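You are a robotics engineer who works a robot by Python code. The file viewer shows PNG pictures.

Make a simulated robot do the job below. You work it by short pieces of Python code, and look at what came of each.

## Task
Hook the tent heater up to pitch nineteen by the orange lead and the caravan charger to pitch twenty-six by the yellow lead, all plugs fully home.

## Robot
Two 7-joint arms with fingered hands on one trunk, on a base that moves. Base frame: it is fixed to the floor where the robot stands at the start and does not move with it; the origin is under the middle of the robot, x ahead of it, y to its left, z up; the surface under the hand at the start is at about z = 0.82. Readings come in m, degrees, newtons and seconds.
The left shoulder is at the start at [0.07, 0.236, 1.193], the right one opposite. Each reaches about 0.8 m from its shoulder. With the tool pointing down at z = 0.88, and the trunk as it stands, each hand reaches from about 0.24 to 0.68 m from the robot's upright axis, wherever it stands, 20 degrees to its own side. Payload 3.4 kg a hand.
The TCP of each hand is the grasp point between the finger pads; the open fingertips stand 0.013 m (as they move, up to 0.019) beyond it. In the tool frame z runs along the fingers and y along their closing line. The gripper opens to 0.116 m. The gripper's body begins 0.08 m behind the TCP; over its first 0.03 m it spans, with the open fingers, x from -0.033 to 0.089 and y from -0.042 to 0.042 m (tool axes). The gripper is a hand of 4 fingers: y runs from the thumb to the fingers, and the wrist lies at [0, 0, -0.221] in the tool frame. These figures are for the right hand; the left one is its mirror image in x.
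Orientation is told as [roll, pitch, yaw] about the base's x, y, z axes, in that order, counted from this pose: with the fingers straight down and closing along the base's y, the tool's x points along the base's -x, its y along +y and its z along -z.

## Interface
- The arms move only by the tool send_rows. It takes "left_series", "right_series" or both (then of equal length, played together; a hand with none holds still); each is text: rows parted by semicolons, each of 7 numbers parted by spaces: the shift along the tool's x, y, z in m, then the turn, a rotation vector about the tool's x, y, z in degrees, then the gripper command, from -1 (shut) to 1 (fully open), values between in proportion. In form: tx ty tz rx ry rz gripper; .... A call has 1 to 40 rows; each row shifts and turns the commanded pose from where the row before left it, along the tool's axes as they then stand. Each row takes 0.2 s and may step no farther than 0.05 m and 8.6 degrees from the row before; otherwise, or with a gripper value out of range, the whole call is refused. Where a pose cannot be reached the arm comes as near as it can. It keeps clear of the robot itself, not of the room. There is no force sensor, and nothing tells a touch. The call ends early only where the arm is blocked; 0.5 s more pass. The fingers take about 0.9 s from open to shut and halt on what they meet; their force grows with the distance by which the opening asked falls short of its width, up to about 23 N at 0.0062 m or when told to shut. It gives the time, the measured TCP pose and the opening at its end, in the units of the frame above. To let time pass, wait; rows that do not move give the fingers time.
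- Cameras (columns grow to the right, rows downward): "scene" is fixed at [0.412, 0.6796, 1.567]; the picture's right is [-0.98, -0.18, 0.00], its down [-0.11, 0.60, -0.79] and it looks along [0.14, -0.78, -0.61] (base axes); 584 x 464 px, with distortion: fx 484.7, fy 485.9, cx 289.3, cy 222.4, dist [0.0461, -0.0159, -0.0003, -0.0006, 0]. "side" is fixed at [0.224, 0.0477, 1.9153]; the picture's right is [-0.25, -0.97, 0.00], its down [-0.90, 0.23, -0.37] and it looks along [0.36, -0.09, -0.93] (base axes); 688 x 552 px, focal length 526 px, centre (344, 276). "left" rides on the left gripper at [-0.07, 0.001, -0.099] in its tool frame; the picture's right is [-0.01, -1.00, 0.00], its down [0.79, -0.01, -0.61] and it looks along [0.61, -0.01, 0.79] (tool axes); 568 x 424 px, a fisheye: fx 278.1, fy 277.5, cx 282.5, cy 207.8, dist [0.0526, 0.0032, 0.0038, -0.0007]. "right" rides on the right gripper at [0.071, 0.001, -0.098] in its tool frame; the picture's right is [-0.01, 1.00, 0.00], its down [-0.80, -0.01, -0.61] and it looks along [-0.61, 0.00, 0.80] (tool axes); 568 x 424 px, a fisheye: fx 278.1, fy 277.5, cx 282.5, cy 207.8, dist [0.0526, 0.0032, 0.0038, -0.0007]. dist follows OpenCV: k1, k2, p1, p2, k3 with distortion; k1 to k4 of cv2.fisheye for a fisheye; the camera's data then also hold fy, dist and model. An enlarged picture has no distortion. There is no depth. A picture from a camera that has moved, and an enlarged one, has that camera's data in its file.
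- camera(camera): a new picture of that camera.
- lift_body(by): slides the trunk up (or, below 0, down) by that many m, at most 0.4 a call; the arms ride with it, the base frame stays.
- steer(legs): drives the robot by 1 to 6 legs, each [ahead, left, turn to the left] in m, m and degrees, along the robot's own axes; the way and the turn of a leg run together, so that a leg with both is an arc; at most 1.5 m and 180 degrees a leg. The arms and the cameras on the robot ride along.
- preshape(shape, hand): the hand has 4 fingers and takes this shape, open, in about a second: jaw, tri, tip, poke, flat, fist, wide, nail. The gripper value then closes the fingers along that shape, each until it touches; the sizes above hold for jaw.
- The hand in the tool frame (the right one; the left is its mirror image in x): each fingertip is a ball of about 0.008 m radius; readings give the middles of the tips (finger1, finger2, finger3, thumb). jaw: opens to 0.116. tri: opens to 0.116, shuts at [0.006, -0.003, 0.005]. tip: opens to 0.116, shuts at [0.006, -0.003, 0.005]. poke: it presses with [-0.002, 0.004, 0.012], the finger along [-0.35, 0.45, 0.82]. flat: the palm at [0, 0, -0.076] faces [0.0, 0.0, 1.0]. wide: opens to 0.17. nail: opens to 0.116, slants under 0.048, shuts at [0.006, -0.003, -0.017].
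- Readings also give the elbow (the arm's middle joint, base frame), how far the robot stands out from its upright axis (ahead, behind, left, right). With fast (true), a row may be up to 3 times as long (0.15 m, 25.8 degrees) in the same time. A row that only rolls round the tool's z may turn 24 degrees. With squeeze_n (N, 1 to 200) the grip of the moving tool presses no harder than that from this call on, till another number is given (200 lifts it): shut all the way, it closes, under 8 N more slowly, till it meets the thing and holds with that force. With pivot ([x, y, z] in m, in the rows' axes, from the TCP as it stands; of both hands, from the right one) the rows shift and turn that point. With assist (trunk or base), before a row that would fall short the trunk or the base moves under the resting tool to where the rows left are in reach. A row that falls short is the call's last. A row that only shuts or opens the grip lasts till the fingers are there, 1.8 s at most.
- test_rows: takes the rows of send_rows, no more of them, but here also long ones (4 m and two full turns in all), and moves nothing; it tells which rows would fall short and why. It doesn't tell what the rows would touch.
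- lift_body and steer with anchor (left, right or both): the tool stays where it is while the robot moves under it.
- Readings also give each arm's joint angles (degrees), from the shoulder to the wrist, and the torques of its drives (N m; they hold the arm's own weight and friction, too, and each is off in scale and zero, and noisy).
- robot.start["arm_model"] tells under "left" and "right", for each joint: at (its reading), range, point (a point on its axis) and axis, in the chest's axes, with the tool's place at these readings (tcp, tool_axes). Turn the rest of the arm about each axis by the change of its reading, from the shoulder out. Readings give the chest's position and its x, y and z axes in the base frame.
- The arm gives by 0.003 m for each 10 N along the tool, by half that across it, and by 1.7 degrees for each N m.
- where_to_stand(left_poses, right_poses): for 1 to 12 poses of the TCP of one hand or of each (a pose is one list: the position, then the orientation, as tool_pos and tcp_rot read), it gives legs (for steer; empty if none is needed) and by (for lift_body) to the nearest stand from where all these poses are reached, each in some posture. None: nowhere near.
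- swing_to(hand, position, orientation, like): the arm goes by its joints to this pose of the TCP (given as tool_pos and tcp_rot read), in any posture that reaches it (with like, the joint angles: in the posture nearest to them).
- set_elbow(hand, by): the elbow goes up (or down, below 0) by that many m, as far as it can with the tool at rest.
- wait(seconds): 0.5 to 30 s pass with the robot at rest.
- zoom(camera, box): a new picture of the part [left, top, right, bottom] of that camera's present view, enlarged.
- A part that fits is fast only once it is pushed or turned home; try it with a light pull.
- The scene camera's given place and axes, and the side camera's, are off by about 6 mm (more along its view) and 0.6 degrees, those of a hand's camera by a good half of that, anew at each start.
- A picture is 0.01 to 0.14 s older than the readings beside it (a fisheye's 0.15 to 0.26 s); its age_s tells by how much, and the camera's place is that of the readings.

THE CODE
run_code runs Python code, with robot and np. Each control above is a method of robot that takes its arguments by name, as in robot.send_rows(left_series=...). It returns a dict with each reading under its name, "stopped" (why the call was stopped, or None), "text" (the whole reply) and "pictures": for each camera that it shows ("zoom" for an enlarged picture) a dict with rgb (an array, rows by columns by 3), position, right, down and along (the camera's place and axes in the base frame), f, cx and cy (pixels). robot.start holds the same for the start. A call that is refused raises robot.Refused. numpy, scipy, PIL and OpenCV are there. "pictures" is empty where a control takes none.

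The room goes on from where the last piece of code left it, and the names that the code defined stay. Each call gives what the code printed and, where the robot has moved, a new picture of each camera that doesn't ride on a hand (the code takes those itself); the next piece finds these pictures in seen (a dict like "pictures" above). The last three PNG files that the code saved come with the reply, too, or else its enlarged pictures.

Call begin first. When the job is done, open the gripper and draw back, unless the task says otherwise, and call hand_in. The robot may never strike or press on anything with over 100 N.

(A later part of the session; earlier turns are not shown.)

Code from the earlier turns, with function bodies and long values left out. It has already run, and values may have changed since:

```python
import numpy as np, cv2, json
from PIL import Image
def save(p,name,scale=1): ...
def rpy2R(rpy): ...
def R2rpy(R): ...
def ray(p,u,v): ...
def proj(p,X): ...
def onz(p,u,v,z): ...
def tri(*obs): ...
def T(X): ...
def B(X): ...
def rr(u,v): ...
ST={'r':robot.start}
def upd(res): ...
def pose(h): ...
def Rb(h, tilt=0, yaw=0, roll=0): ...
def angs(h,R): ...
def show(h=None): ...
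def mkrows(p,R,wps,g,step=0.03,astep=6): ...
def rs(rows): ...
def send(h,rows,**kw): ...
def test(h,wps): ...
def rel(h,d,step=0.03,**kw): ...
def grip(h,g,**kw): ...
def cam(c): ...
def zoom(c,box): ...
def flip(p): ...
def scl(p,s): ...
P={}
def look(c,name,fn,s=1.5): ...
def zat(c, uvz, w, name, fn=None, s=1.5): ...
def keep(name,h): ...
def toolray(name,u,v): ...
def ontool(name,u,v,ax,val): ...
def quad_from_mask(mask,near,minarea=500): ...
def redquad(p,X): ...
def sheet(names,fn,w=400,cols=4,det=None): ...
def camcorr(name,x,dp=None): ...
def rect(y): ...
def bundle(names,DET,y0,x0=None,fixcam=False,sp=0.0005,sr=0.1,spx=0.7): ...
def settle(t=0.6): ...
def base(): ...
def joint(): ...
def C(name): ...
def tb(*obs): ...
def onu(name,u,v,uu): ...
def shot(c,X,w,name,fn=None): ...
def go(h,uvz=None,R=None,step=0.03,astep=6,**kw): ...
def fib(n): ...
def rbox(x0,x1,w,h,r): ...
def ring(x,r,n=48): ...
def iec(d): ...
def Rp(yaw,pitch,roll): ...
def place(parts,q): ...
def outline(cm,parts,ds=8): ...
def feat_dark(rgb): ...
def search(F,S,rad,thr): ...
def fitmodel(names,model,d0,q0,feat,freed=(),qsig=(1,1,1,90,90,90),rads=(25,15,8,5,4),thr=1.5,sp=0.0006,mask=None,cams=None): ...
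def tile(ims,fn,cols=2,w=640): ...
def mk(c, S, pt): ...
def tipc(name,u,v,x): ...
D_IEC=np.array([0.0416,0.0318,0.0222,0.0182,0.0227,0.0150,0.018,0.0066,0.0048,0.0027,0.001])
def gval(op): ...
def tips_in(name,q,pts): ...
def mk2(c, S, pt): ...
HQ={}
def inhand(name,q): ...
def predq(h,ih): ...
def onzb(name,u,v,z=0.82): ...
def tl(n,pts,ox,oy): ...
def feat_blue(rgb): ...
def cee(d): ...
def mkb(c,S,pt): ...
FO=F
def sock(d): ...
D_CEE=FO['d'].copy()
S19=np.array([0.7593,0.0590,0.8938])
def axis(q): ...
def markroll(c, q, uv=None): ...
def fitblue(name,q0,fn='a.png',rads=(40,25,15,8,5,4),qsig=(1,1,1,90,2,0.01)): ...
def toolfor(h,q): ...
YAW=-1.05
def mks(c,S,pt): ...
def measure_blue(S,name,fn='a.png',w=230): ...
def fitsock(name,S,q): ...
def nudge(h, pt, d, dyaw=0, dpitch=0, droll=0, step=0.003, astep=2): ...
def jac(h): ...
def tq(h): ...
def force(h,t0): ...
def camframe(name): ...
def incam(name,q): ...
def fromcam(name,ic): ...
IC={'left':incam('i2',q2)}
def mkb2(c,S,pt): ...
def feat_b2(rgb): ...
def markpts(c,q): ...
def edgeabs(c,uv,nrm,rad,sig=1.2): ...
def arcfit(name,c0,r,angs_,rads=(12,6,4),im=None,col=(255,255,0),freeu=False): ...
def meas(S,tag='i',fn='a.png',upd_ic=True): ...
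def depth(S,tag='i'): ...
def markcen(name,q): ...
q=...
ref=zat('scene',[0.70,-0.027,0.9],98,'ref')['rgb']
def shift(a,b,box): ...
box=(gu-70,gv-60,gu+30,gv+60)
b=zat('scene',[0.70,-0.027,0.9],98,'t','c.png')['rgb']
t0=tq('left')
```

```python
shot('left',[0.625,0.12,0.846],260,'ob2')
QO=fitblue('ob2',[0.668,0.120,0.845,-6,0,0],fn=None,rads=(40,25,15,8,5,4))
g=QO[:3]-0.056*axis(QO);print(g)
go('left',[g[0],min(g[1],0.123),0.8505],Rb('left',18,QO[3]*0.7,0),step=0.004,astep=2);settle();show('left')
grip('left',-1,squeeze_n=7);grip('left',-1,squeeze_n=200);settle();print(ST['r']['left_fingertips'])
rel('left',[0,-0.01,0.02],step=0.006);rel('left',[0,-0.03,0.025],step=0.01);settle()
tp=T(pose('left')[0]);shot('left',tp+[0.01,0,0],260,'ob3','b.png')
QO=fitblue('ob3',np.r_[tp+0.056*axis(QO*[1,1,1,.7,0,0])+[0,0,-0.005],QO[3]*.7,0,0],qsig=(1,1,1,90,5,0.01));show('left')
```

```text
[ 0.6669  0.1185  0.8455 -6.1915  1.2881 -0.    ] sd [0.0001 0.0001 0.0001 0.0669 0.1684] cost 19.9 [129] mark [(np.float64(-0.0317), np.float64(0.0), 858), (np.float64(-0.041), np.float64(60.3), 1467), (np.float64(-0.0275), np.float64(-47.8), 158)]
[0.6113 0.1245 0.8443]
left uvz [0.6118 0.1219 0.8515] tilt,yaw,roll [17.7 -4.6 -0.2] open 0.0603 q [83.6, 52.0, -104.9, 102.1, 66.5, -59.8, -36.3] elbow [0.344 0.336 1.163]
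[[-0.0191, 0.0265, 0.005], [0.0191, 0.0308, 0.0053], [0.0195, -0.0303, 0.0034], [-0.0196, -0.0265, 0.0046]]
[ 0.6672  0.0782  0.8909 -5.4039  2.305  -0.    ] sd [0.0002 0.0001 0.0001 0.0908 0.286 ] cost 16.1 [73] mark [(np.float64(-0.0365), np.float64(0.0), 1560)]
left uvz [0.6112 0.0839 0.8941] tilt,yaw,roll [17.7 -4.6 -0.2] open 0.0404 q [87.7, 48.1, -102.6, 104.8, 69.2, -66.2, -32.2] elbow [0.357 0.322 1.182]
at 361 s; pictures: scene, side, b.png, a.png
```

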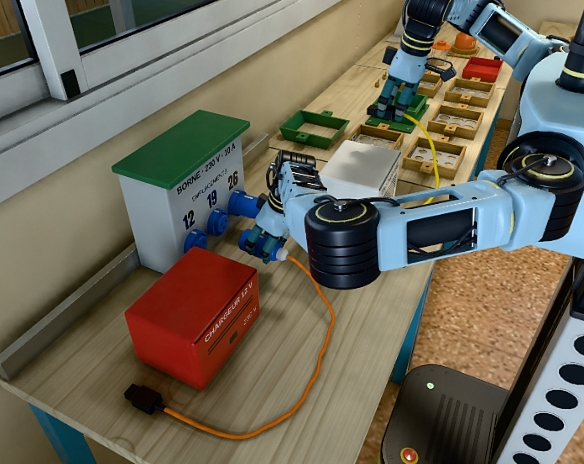

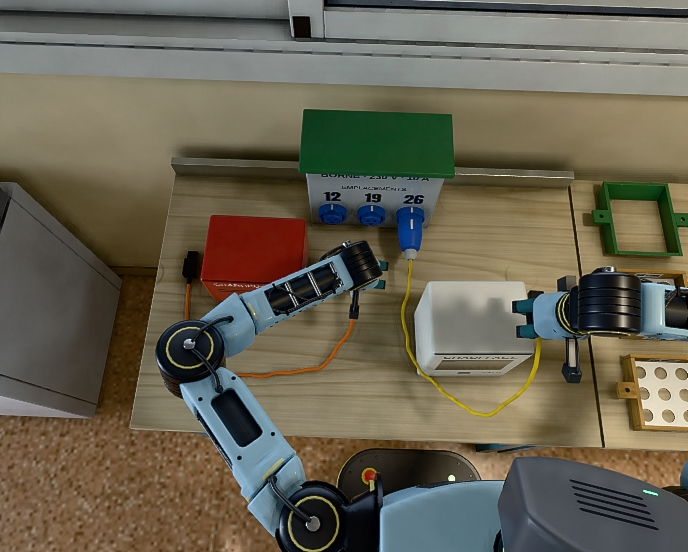

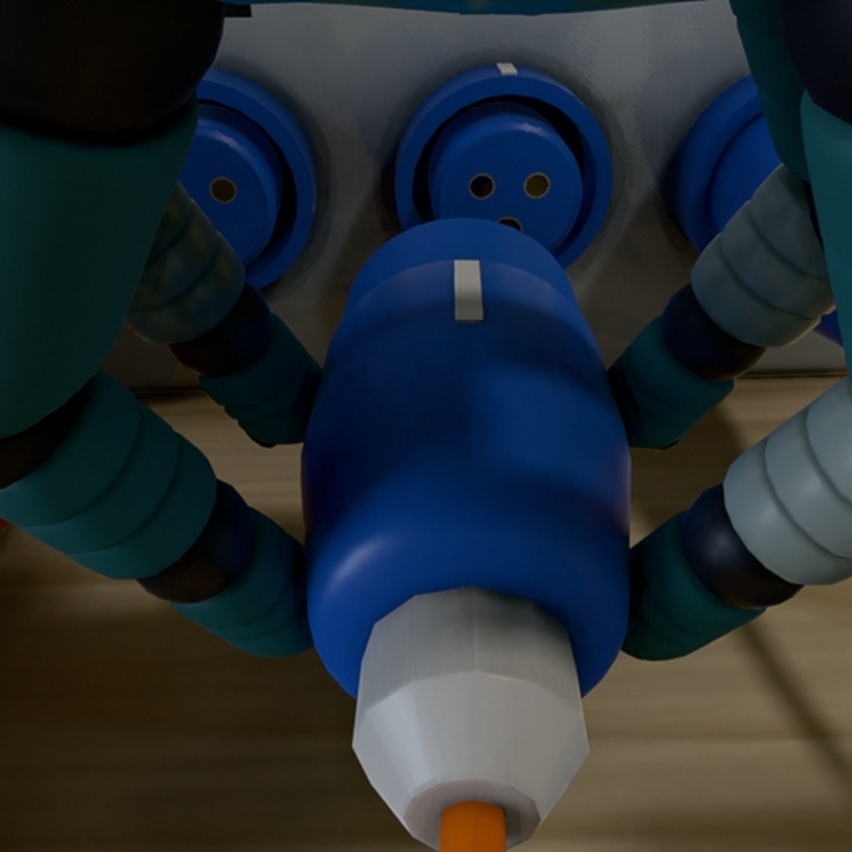

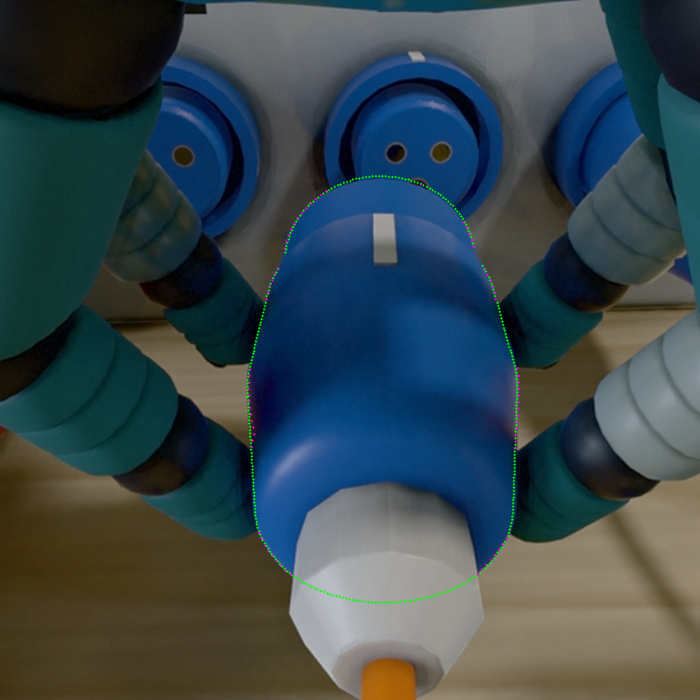

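```python
ICY=IC['left']
qy=fromcam('ob3',ICY);print('yellow pose in this view',qy)
F=fitmodel(['ob3'],cee,D_CEE,np.r_[qy[0],QO[1],qy[2],QO[3],qy[4],0],feat_blue,qsig=(0.001,0.002,0.001,2,0.3,0.01),rads=(10,6,4),mask=mkb);print(F['q'])
HQ['left']=inhand('ob3',F['q']);IC['left']=incam('ob3',F['q'])
p,R=toolfor('left',np.r_[0.70,S19[1]+0.001,S19[2]+0.002,YAW,0.3,0]);go('left',p,R,step=0.01)
p,R=toolfor('left',np.r_[S19[0]-0.033,S19[1]+0.0006,S19[2],YAW,0.3,0]);go('left',p,R,step=0.006);settle();show('left')
t0=tq('left')
q,d=meas(S19,upd_ic=False)
look('left','t','b.png')
```

```text
yellow pose in this view [ 0.6656  0.0792  0.8905 -4.4349  0.5859 -0.1872]
[ 0.6663  0.0784  0.8907 -5.4896  0.803  -0.    ]
left uvz [0.6717 0.0593 0.8979] tilt,yaw,roll [17.2 -0.  -0.1] open 0.0404 q [86.2, 35.1, -99.4, 85.6, 73.3, -67.5, -34.9] elbow [0.392 0.273 1.174]
socket [0.7604 0.0593 0.8939] vs known [1.1284 0.3183 0.0807] sd [0.1509 0.0201 0.0385] [128] 19.6
plug front rel. socket base mm [-32.585   -0.9318  -1.0709]
plug ang [-0.8779 -0.47  ] mark [(np.float64(-0.0387), np.float64(0.2), 2062)] rim rel [-32.585   -0.9245  -1.2382] (73, 1.0757138464272278) force [0. 0. 0.]
at 365 s; pictures: scene, side, a.png, b.png
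```

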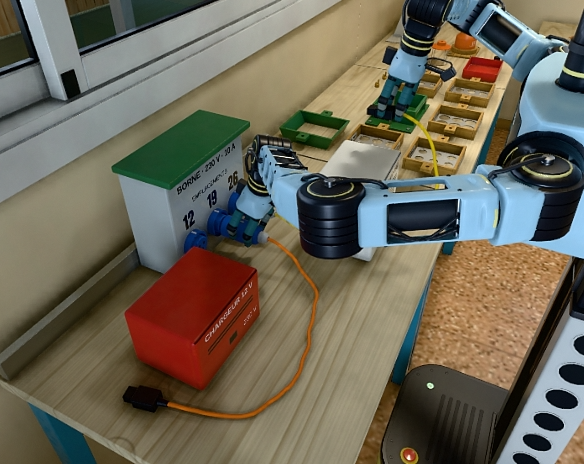

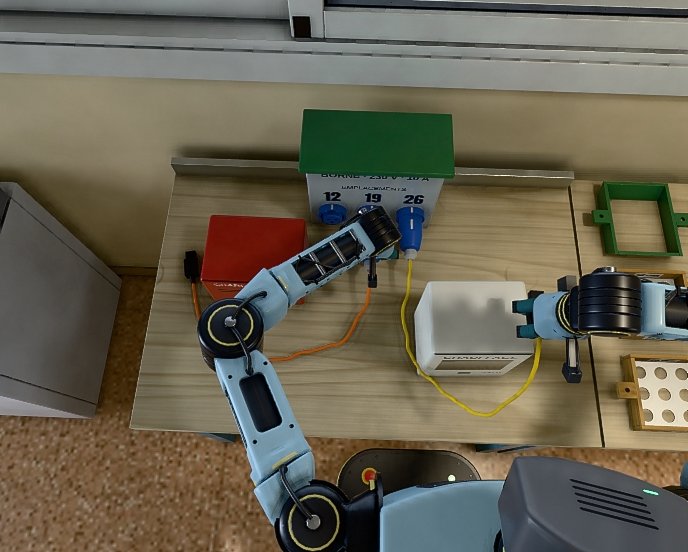

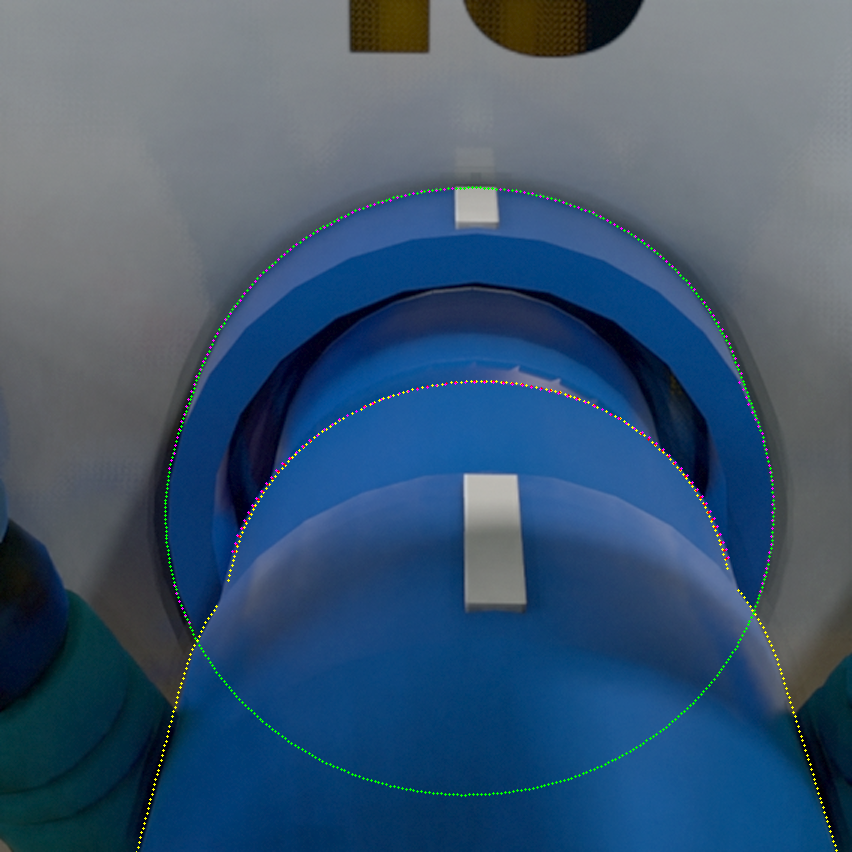

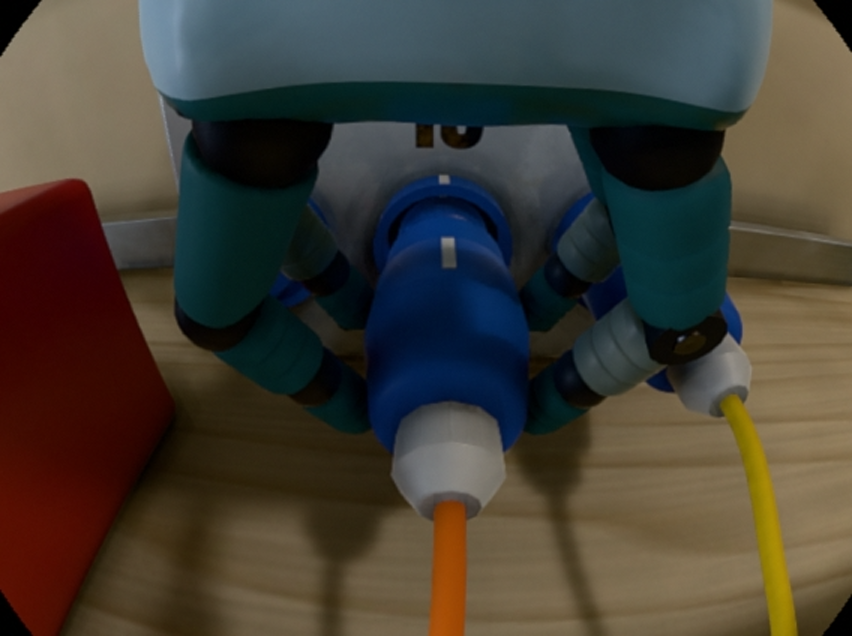

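```python
nudge('left',q[:3],[0.004,0.0012,0.0019],0,0.4,step=0.0015);settle()
q,d=meas(S19,upd_ic=False)
```

```text
socket [0.7601 0.0596 0.8934] vs known [ 0.7707  0.6497 -0.3986] sd [0.1751 0.0216 0.0449] [127] 19.3
plug front rel. socket base mm [-27.4624   0.3594   1.2125]
plug ang [-0.5748  0.2132] mark [(np.float64(-0.0383), np.float64(0.4), 2066)] rim rel [-27.4624   0.003    0.7915] (72, 0.8651500277564239) force [ 0.5  0.1 -0.7]
at 366 s; pictures: scene, side, a.png
```

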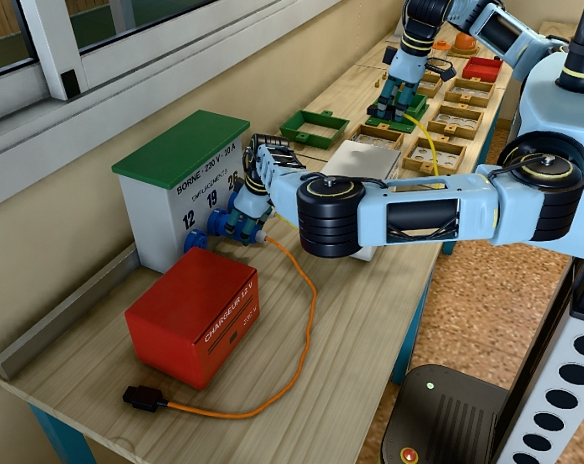

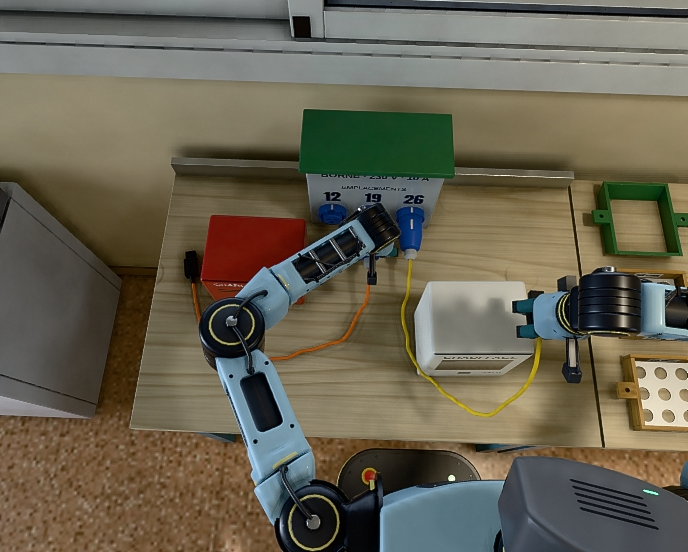

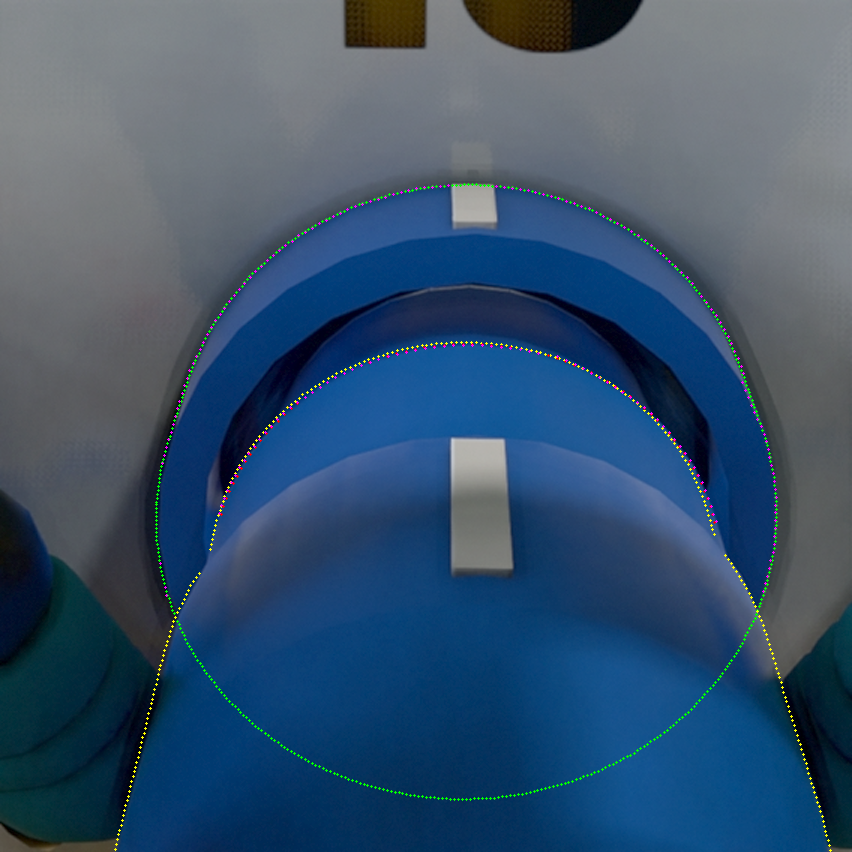

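```python
for k in range(3):
    nudge('left',q[:3],[0.003,0.0001,0.0],step=0.001);settle()
    q,d=meas(S19,upd_ic=False)
    if force('left',t0)[0]>5: break
```

```text
socket [0.7604 0.0586 0.8929] vs known [ 1.1166 -0.3812 -0.873 ] sd [0.1646 0.0221 0.0435] [126] 19.3
plug front rel. socket base mm [-25.7505   0.1543   0.8105]
plug ang [-0.6936  0.1034] mark [(np.float64(-0.0379), np.float64(0.4), 2033)] rim rel [-25.7505  -0.1879   0.5295] (70, 0.7802203203053206) force [-0.   0.1  0.2]
socket [0.7596 0.0594 0.8936] vs known [ 0.3148  0.4214 -0.2167] sd [0.1472 0.02   0.0398] [131] 19.3
plug front rel. socket base mm [-22.4244   0.2502   0.8773]
plug ang [-0.584   0.1034] mark [(np.float64(-0.038), np.float64(0.4), 2103)] rim rel [-22.4244  -0.1101   0.7396] (73, 0.5434450767130281) force [ 0.4  0.4 -0.9]
socket [0.7607 0.0579 0.8933] vs known [ 1.4028 -1.051  -0.5475] sd [0.1432 0.0198 0.0394] [128] 20.0
plug front rel. socket base mm [-19.939    0.2969   1.214 ]
plug ang [-0.6159  0.3571] mark [(np.float64(-0.0379), np.float64(0.4), 2081)] rim rel [-19.939   -0.1088   1.0728] (73, 0.539428827874198) force [ 0.6  0.2 -1.1]
at 371 s; pictures: scene, side, a.png
```

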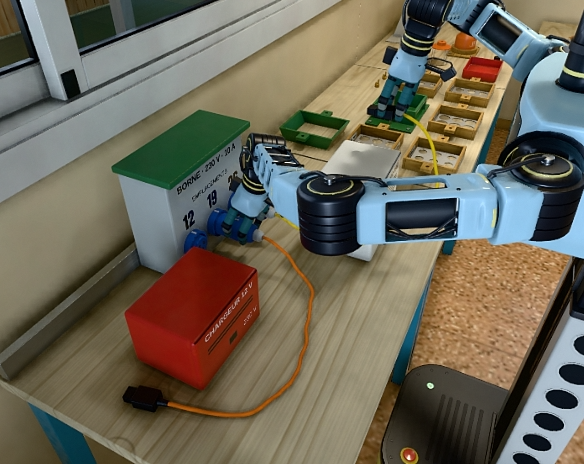

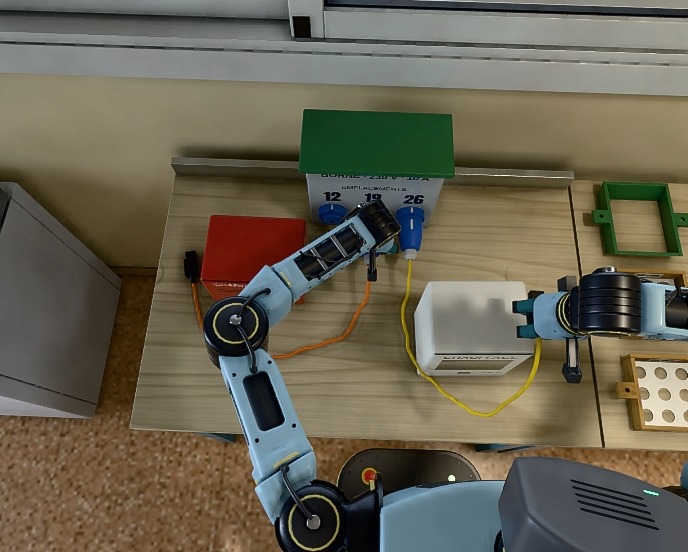

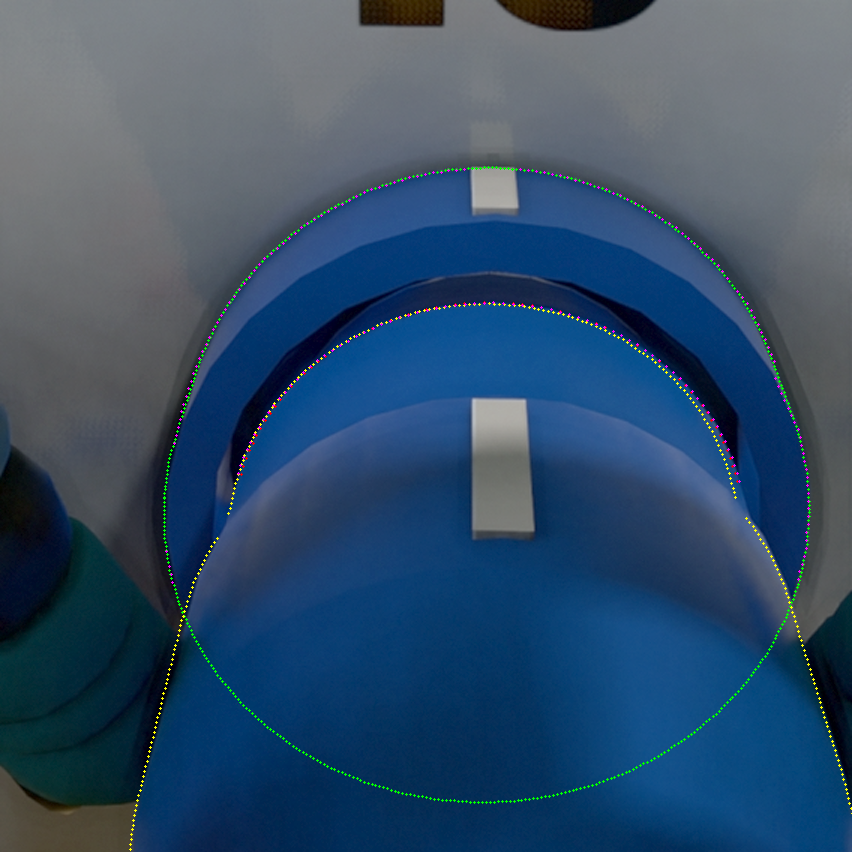

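```python
for k in range(9):
    nudge('left',q[:3],[0.004 if force('left',t0)[0]<8 else 0.0025,0.0,0.0001],step=0.002);settle()
    q,d,im=depth(S19);f=force('left',t0);print('force',f.round(1),T(pose('left')[0]))
    if f[0]>20: break
Image.fromarray(im).save('a.png')
ref19=zat('scene',[0.70,0.03,0.9],98,'ref19','b.png')['rgb']
gu,gv=proj(P['ref19'],B([0.652,0.061,0.894]))[0].astype(int);box19=(gu-45,gv-60,gu+55,gv+60)
if f[0]>20 and d[0]>-0.006:
  for st in [-0.005,-0.003,-0.002,-0.0015,-0.0015,-0.0015,-0.0015,-0.0015]:
    nudge('left',q[:3],[st,0,0],step=0.002);settle()
    f=force('left',t0);b=zat('scene',[0.70,0.03,0.9],98,'t')['rgb'];sh=shift(ref19,b,box19)
    print(st,'force',f.round(1),T(pose('left')[0]),'gland px',sh)
    if f[0]<-5 or abs(sh[0])>5: break
  im=b.copy();cv2.rectangle(im,box19[:2],box19[2:],(0,255,0),1);Image.fromarray(im).save('b.png')
```

```text
socket [0.7602 0.0578 0.8929] vs known [ 0.8504 -1.1616 -0.8853] sd [0.2201 0.0317 0.0604] [102] 16.7
plug front rel. socket base mm [-15.2357   0.011    1.2885]
force [ 0.3  0.6 -0.7] [0.688  0.0605 0.8992]
socket [0.7601 0.0598 0.8932] vs known [ 0.7563  0.8246 -0.591 ] sd [0.2133 0.0307 0.0596] [100] 17.0
plug front rel. socket base mm [-10.2464  -0.1913   1.2219]
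force [ 0.4 -0.1  0.2] [0.6934 0.0594 0.899 ]
socket [0.7615 0.0601 0.8935] vs known [ 2.1845  1.0892 -0.3343] sd [0.2479 0.0318 0.0701] [95] 19.3
plug front rel. socket base mm [-6.1544 -0.0144  1.0825]
force [ 0.5 -0.2 -0.8] [0.6967 0.0592 0.8997]
socket [0.7604 0.0582 0.8926] vs known [ 1.0898 -0.7642 -1.1775] sd [0.2505 0.0325 0.0718] [93] 16.6
plug front rel. socket base mm [-3.538   0.2095  1.1745]
force [2.2 1.7 0.1] [0.7009 0.0595 0.8995]
socket [0.7591 0.0597 0.8921] vs known [-0.1977  0.6971 -1.6677] sd [0.2653 0.0311 0.0772] [92] 15.5
plug front rel. socket base mm [-3.2124 -0.2195  0.9348]
force [12.   1.8 -1.4] [0.7005 0.0596 0.8978]
socket [0.7603 0.0592 0.8938] vs known [ 0.9578  0.1538 -0.0113] sd [0.2653 0.0307 0.0786] [95] 17.0
plug front rel. socket base mm [-3.0092 -0.3867  0.8259]
force [16.8  0.2 -0.2] [0.7007 0.0594 0.8979]
socket [0.7598 0.0594 0.8938] vs known [ 0.5305  0.3799 -0.0025] sd [0.3014 0.0283 0.0882] [96] 16.9
plug front rel. socket base mm [-1.9662 -0.2648  0.4775]
force [24.9  0.8  3.7] [0.7009 0.0595 0.898 ]
-0.005 force [14.3  0.7  0.6] [0.7006 0.0596 0.8978] gland px (np.int64(0), np.int64(0), 1.0)
-0.003 force [9.7 1.8 0.2] [0.7004 0.0597 0.8978] gland px (np.int64(0), np.int64(0), 1.0)
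-0.002 force [ 4.2  2.6 -0.3] [0.7001 0.0597 0.8978] gland px (np.int64(0), np.int64(0), 1.0)
-0.0015 force [-0.6  3.1  0.2] [0.7    0.0598 0.8978] gland px (np.int64(0), np.int64(0), 1.0)
-0.0015 force [-2.7  2.5 -1.1] [0.6999 0.0597 0.8978] gland px (np.int64(0), np.int64(0), 1.0)
-0.0015 force [-9.5  1.8 -2.4] [0.7008 0.0604 0.8997] gland px (np.int64(0), np.int64(0), 1.0)
at 389 s; pictures: scene, side, a.png, b.png
```

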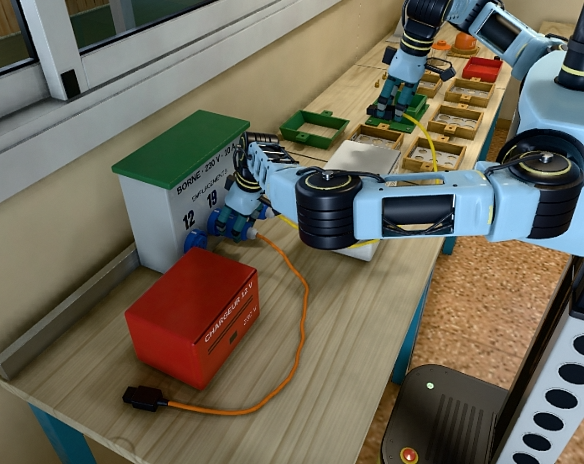

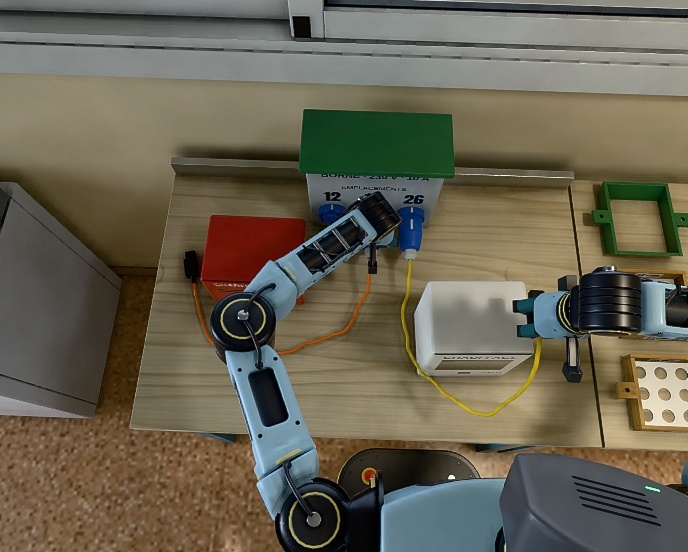

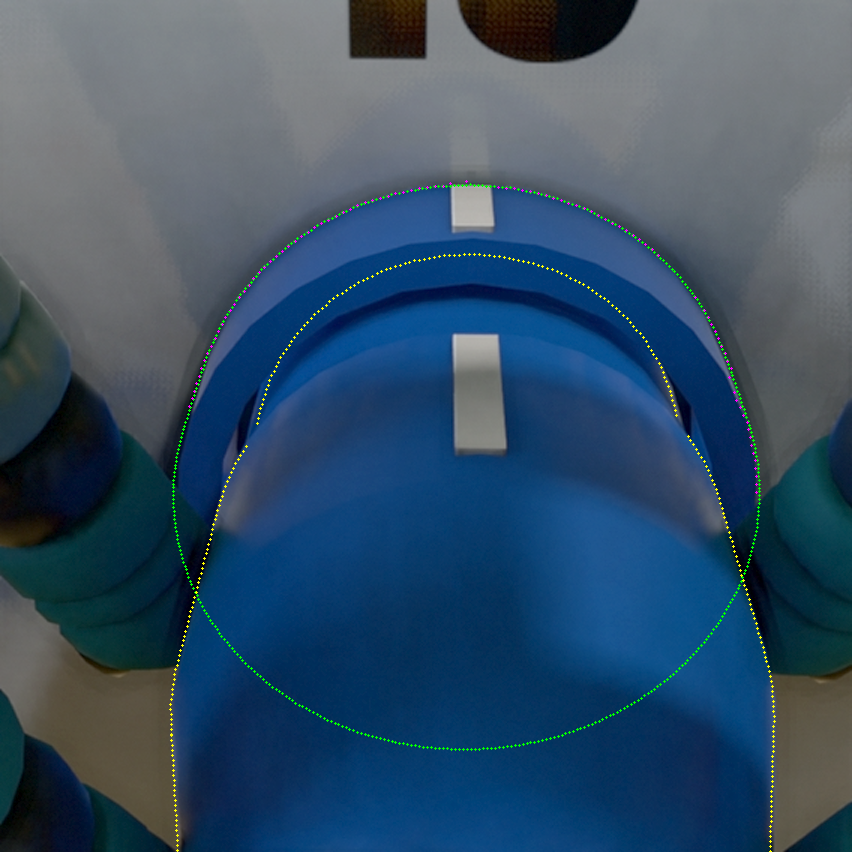

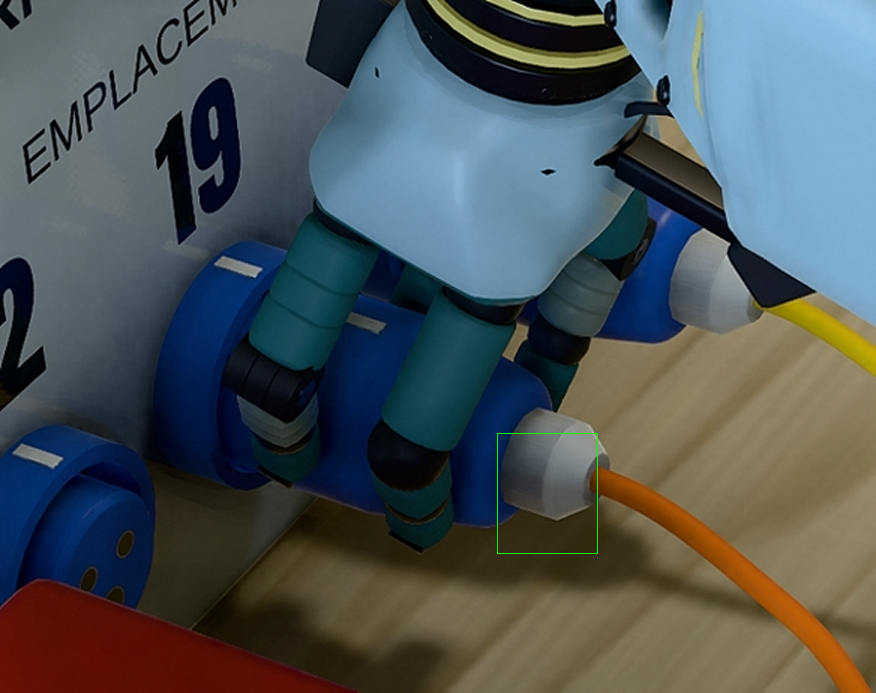

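```python
nudge('left',q[:3],[0.0035,-0.0005,0],step=0.002);settle();print(force('left',t0).round(1))
grip('left',gval(0.060));settle()
rel('left',[-0.012,0,0.05],step=0.01);rel('left',[-0.05,0.05,0.06]);go('left',[0.55,0.22,1.08],Rb('left',12))
print(test('right',[([0.46,-0.19,1.22],Rb('right',25)),([0.55,-0.19,1.24],Rb('right',35))]))
go('right',[0.46,-0.19,1.22],Rb('right',25),step=0.012,astep=3);settle();show()
```

```text
[-0.8  1.2 -3.5]
every row is in reach
right fingertips at the last pose, as now bent (base frame): [[0.467, -0.321, 1.226], [0.499, -0.319, 1.248], [0.488, -0.36, 1.248], [0.462, -0.339, 1.226]]
left uvz [0.5481 0.2157 1.0792] tilt,yaw,roll [12.1 -0.   0. ] open 0.0599 q [102.2, 72.7, -86.2, 113.0, 91.5, -93.5, -49.8] elbow [0.26  0.389 1.226]
right uvz [ 0.461  -0.1901  1.2198] tilt,yaw,roll [24.9  0.3 -0.1] open 0.0146 q [123.4, 38.4, -76.9, 120.9, 105.2, -102.1, -5.3] elbow [ 0.345 -0.484  1.333]
at 400 s; pictures: scene, side
```

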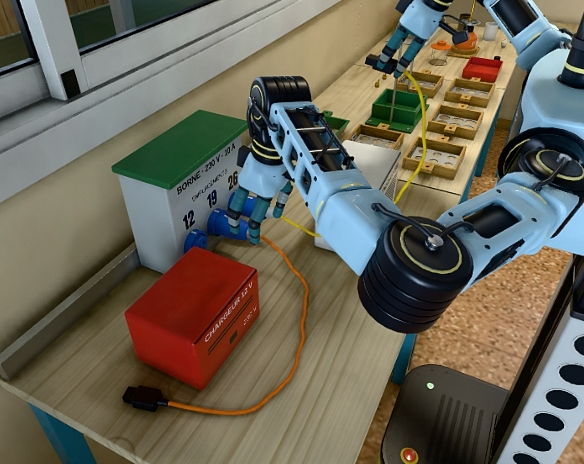

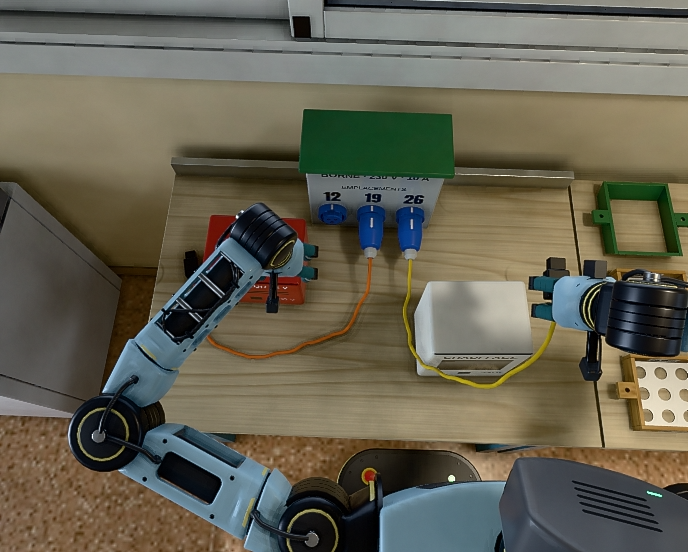

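```python
print(test('right',[([0.48,-0.09,1.27],Rb('right',32)),([0.58,-0.10,1.32],Rb('right',45)),([0.60,-0.17,1.32],Rb('right',45))]))
go('right',[0.48,-0.09,1.27],Rb('right',32),step=0.012,astep=3)
go('right',[0.58,-0.10,1.32],Rb('right',45),step=0.012,astep=3)
go('left',[0.50,0.33,1.05],Rb('left',12));settle();show()
```

```text
every row is in reach
right fingertips at the last pose, as now bent (base frame): [[0.521, -0.316, 1.304], [0.55, -0.314, 1.331], [0.538, -0.354, 1.331], [0.516, -0.333, 1.305]]
left uvz [0.5002 0.3323 1.0501] tilt,yaw,roll [12.1 -0.   0. ] open 0.0599 q [98.0, 93.8, -85.1, 114.6, 90.5, -90.5, -69.4] elbow [0.163 0.412 1.205]
right uvz [ 0.5817 -0.1009  1.3207] tilt,yaw,roll [45.3 -0.   0.3] open 0.0143 q [130.2, 16.3, -83.1, 90.0, 85.1, -95.4, -16.5] elbow [ 0.358 -0.384  1.377]
at 407 s; pictures: scene, side
```

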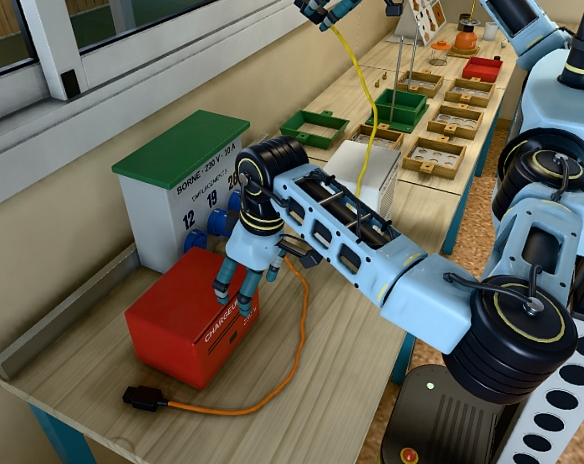

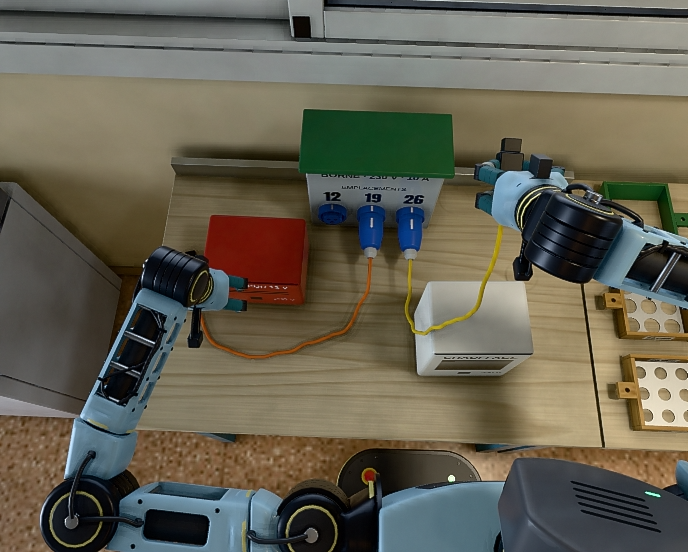

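```python
res=upd(robot.steer(legs=[[-0.03,0.22,0]],anchor='right'));print(base());show()
print(test('left',[([0.58,0.47,1.0],Rb('left',11)),([0.62,0.47,0.838],Rb('left',11))]))
go('left',[0.57,0.485,0.99],Rb('left',11));go('left',[0.59,0.485,0.92],Rb('left',11),step=0.015);settle();show('left')
look('left','L7','a.png');keep('L7','left')
shot('left',[0.635,0.455,0.83],170,'o1','b.png')
```

```text
(array([0.0524, 0.1257]), -0.09999999999999964)
left uvz [0.4679 0.5568 1.0496] tilt,yaw,roll [12.1 -0.1  0. ] open 0.0599 q [97.9, 93.9, -85.2, 114.5, 90.5, -90.3, -69.5] elbow [0.134 0.637 1.203]
right uvz [ 0.5799 -0.0975  1.3214] tilt,yaw,roll [44.9 -0.2  0. ] open 0.0142 q [125.9, 52.2, -81.1, 102.1, 85.0, -92.9, -40.5] elbow [ 0.275 -0.31   1.318]
every row is in reach
left fingertips at the last pose, as now bent (base frame): [[0.698, 0.248, 0.832], [0.734, 0.238, 0.838], [0.756, 0.313, 0.839], [0.72, 0.322, 0.832]]
left uvz [0.5908 0.4864 0.9174] tilt,yaw,roll [11.3 -0.1 -0.1] open 0.0599 q [83.4, 65.0, -93.0, 91.7, 81.6, -70.8, -61.8] elbow [0.264 0.596 1.186]
at 417 s; pictures: scene, side, a.png, b.png
```

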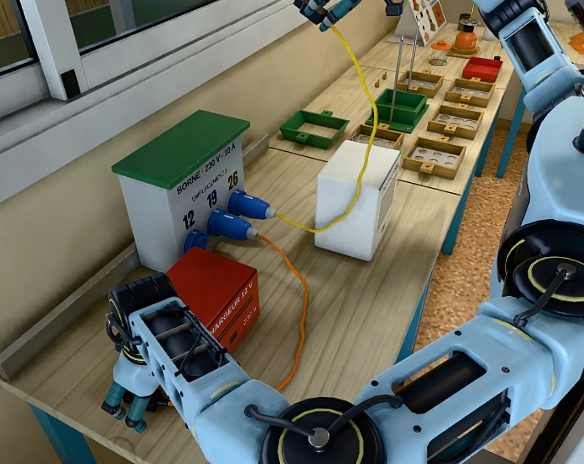

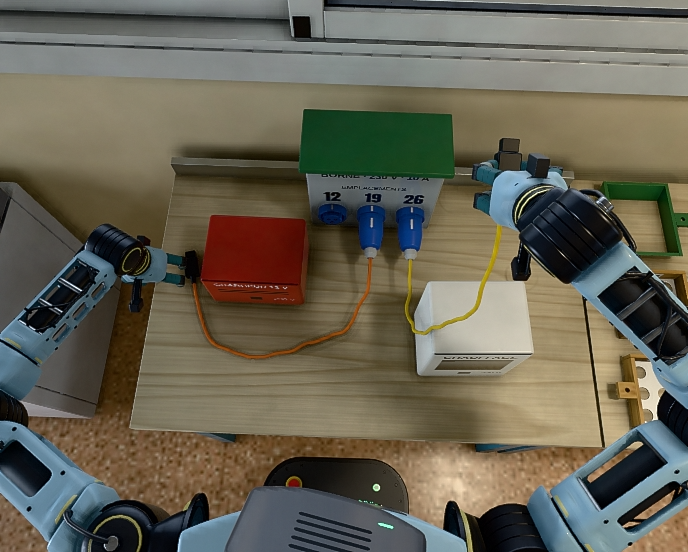

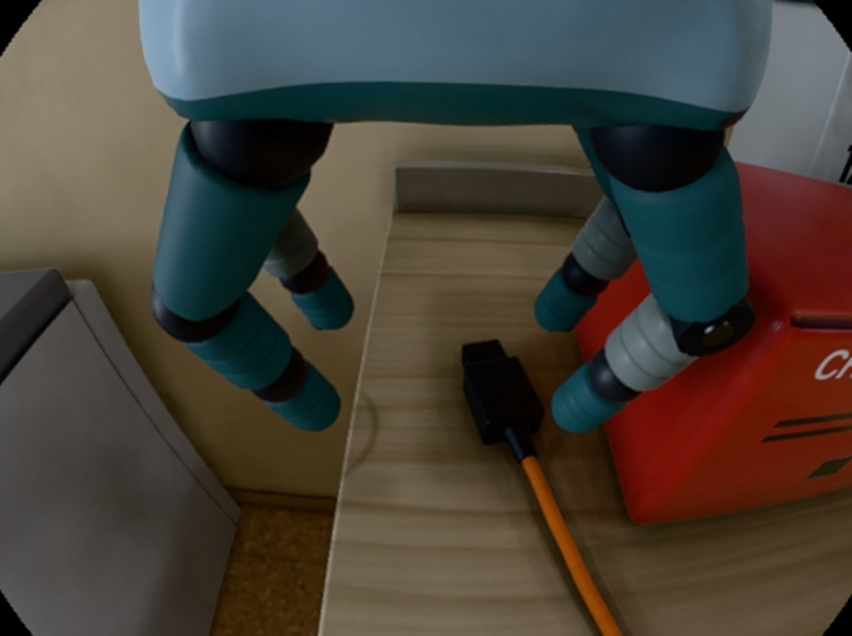

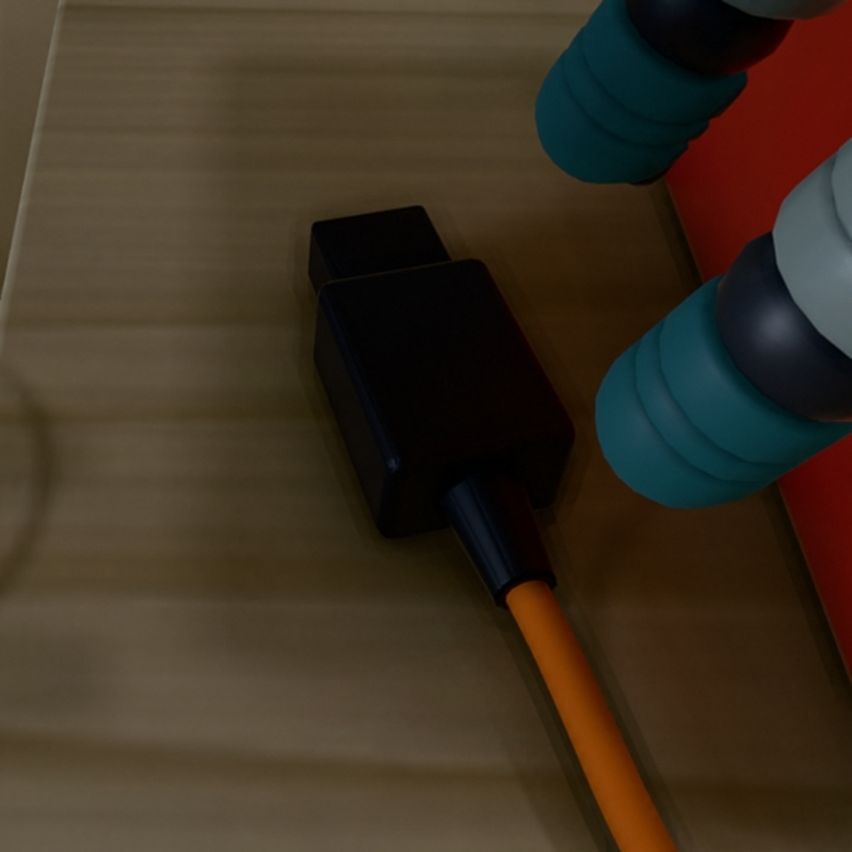

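```python
def feat_dark2(rgb):
    g=cv2.GaussianBlur(rgb.astype(np.float32),(0,0),1.3);return np.log(g[...,0]+g[...,1]+12)*40
def fitblack(name,q0,fn='a.png',rads=(40,25,15,8,5,4),qsig=(1,1,0.001,90,0.01,0.01),mask=mk,thr=1.5):
    F=fitmodel([name],iec,D_IEC,np.array(q0,float),feat_dark2,qsig=qsig,rads=rads,mask=mask,thr=thr)
    print(F['q'],'sd',F['sd'],'cost',round(F['cost'],1),F['n'])
    if fn: tile(F['ims'],fn,1,850)
    return F['q']
print(onzb('o1',397,271,0.842),onzb('o1',485,450,0.842),'box',onzb('L7',636,522,0.821),onzb('o1',668,185),onzb('o1',850,680))
QB=fitblack('o1',[0.655,0.458,0.831,13,0,0])
```

```text
[0.6559 0.4593 0.842 ] [0.6178 0.4498 0.842 ] box [0.5675 0.3936 0.821 ] [0.7038 0.3935 0.82  ] [0.5927 0.3959 0.82  ]
[ 0.6605  0.458   0.828  13.4918 -0.0005  0.0002] sd [0.0001 0.0001 0.0002 0.0641 0.01   0.01  ] cost 10.0 [128]
at 417 s; pictures: a.png
```

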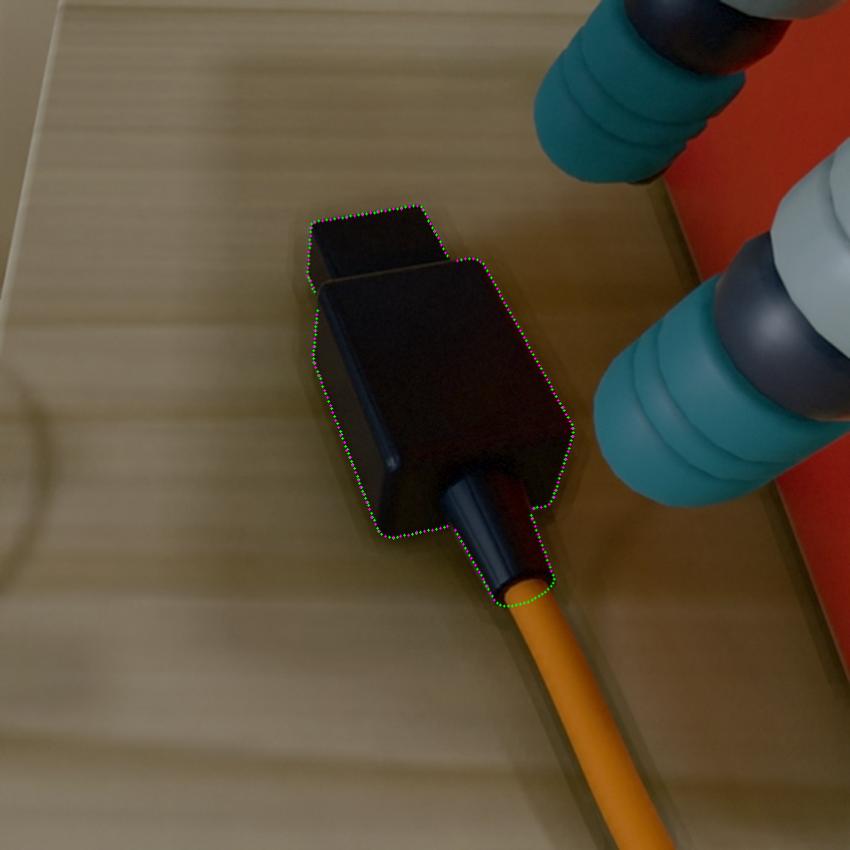

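```python
grip('left',gval(0.102))
go('left',[0.644,0.481,0.90],Rb('left',5,-1),step=0.015);settle();t0=tq('left')
go('left',[0.644,0.4795,0.855],Rb('left',5,-1),step=0.008);settle();show('left')
look('left','t','a.png')
go('left',[0.644,0.4795,0.837],Rb('left',5,-1),step=0.005);settle();show('left');print(force('left',t0).round(1))
for op in (0.085,0.07,0.055,0.042):
    grip('left',gval(op),squeeze_n=7)
rel('left',[0,0.012,0],step=0.004);settle()
look('left','t','b.png');print(ST['r']['left_fingertips'])
```

```text
left uvz [0.6429 0.4799 0.8534] tilt,yaw,roll [ 5.  -0.6  0. ] open 0.1015 q [77.5, 45.6, -91.6, 61.7, 85.7, -71.7, -73.7] elbow [0.33  0.536 1.145]
left uvz [0.6445 0.4781 0.8381] tilt,yaw,roll [ 4.9 -1.2  0. ] open 0.1015 q [75.7, 44.2, -91.5, 59.4, 85.5, -70.1, -75.0] elbow [0.332 0.531 1.14 ]
[ 0.2  0.3 -0.5]
[[-0.0187, 0.0298, 0.0054], [0.0192, 0.0288, 0.0041], [0.0192, -0.0298, 0.0041], [-0.0176, -0.0302, 0.0047]]
at 430 s; pictures: scene, side, a.png, b.png
```

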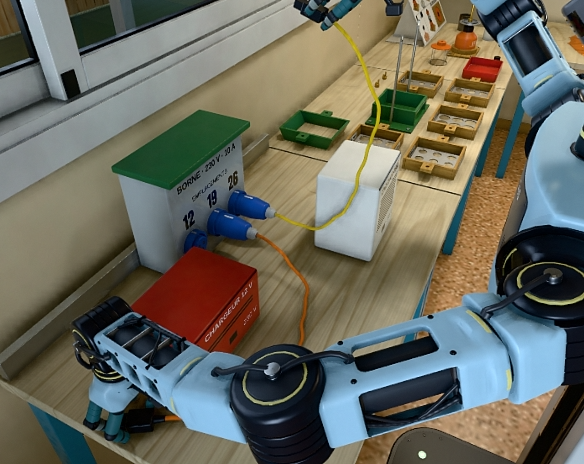

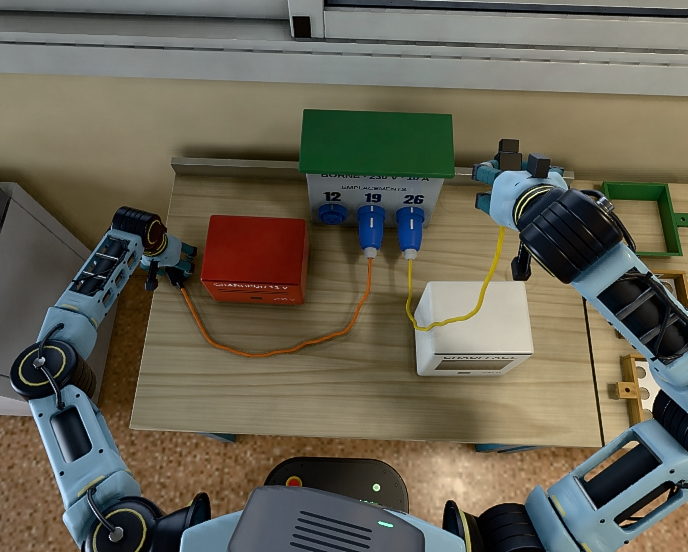

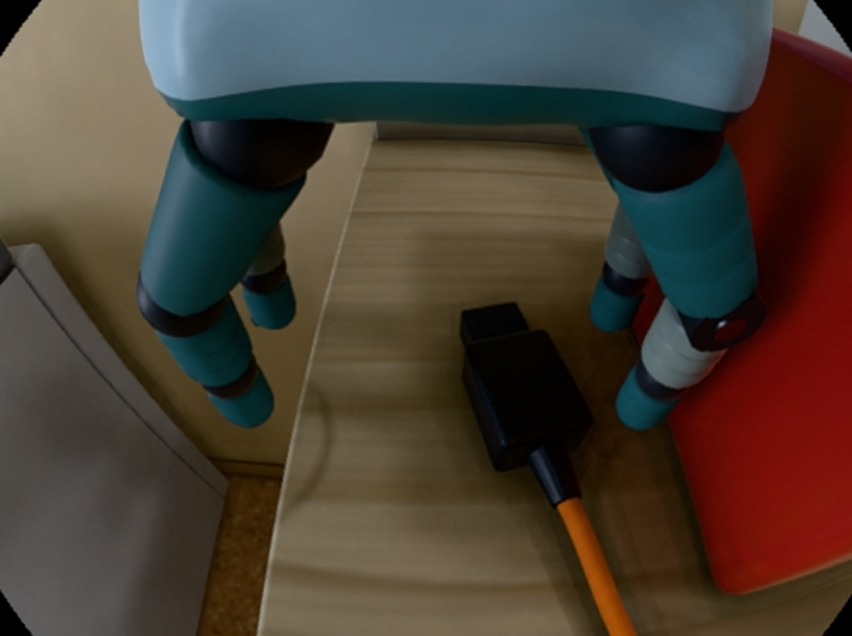

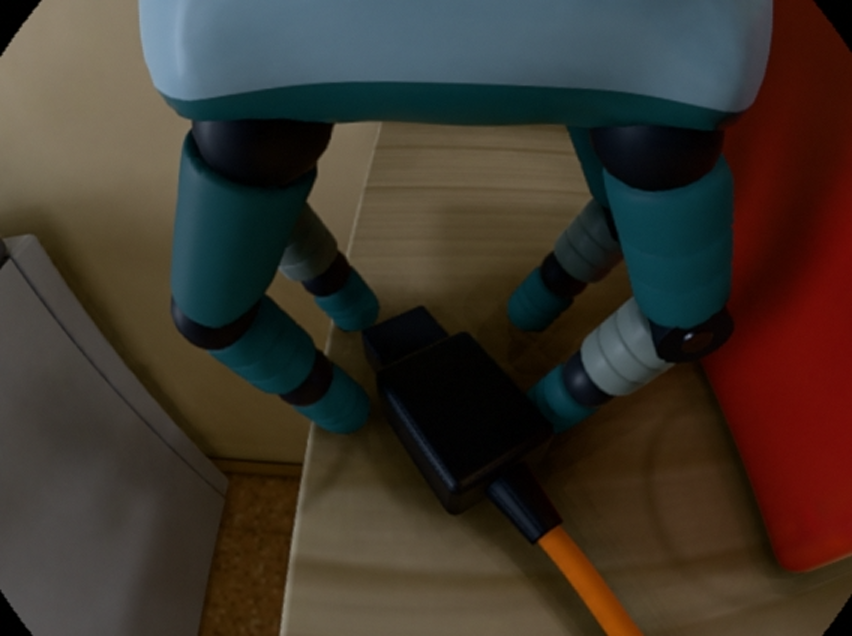

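```python
grip('left',gval(0.056));rel('left',[0,0,0.03],step=0.008);settle()
shot('left',[0.635,0.485,0.83],200,'o2');print(T(pose('left')[0]))
keep('t','left')
QB=fitblack('o2',[0.647,0.495,0.830,30,0,0],rads=(60,40,25,15,8,5,4))
```

```text
[0.6442 0.4894 0.8674]
[ 0.6412  0.4995  0.8285 31.14    0.0001  0.0006] sd [0.0001 0.     0.0001 0.0397 0.01   0.01  ] cost 18.0 [179]
at 433 s; pictures: scene, side, a.png
```

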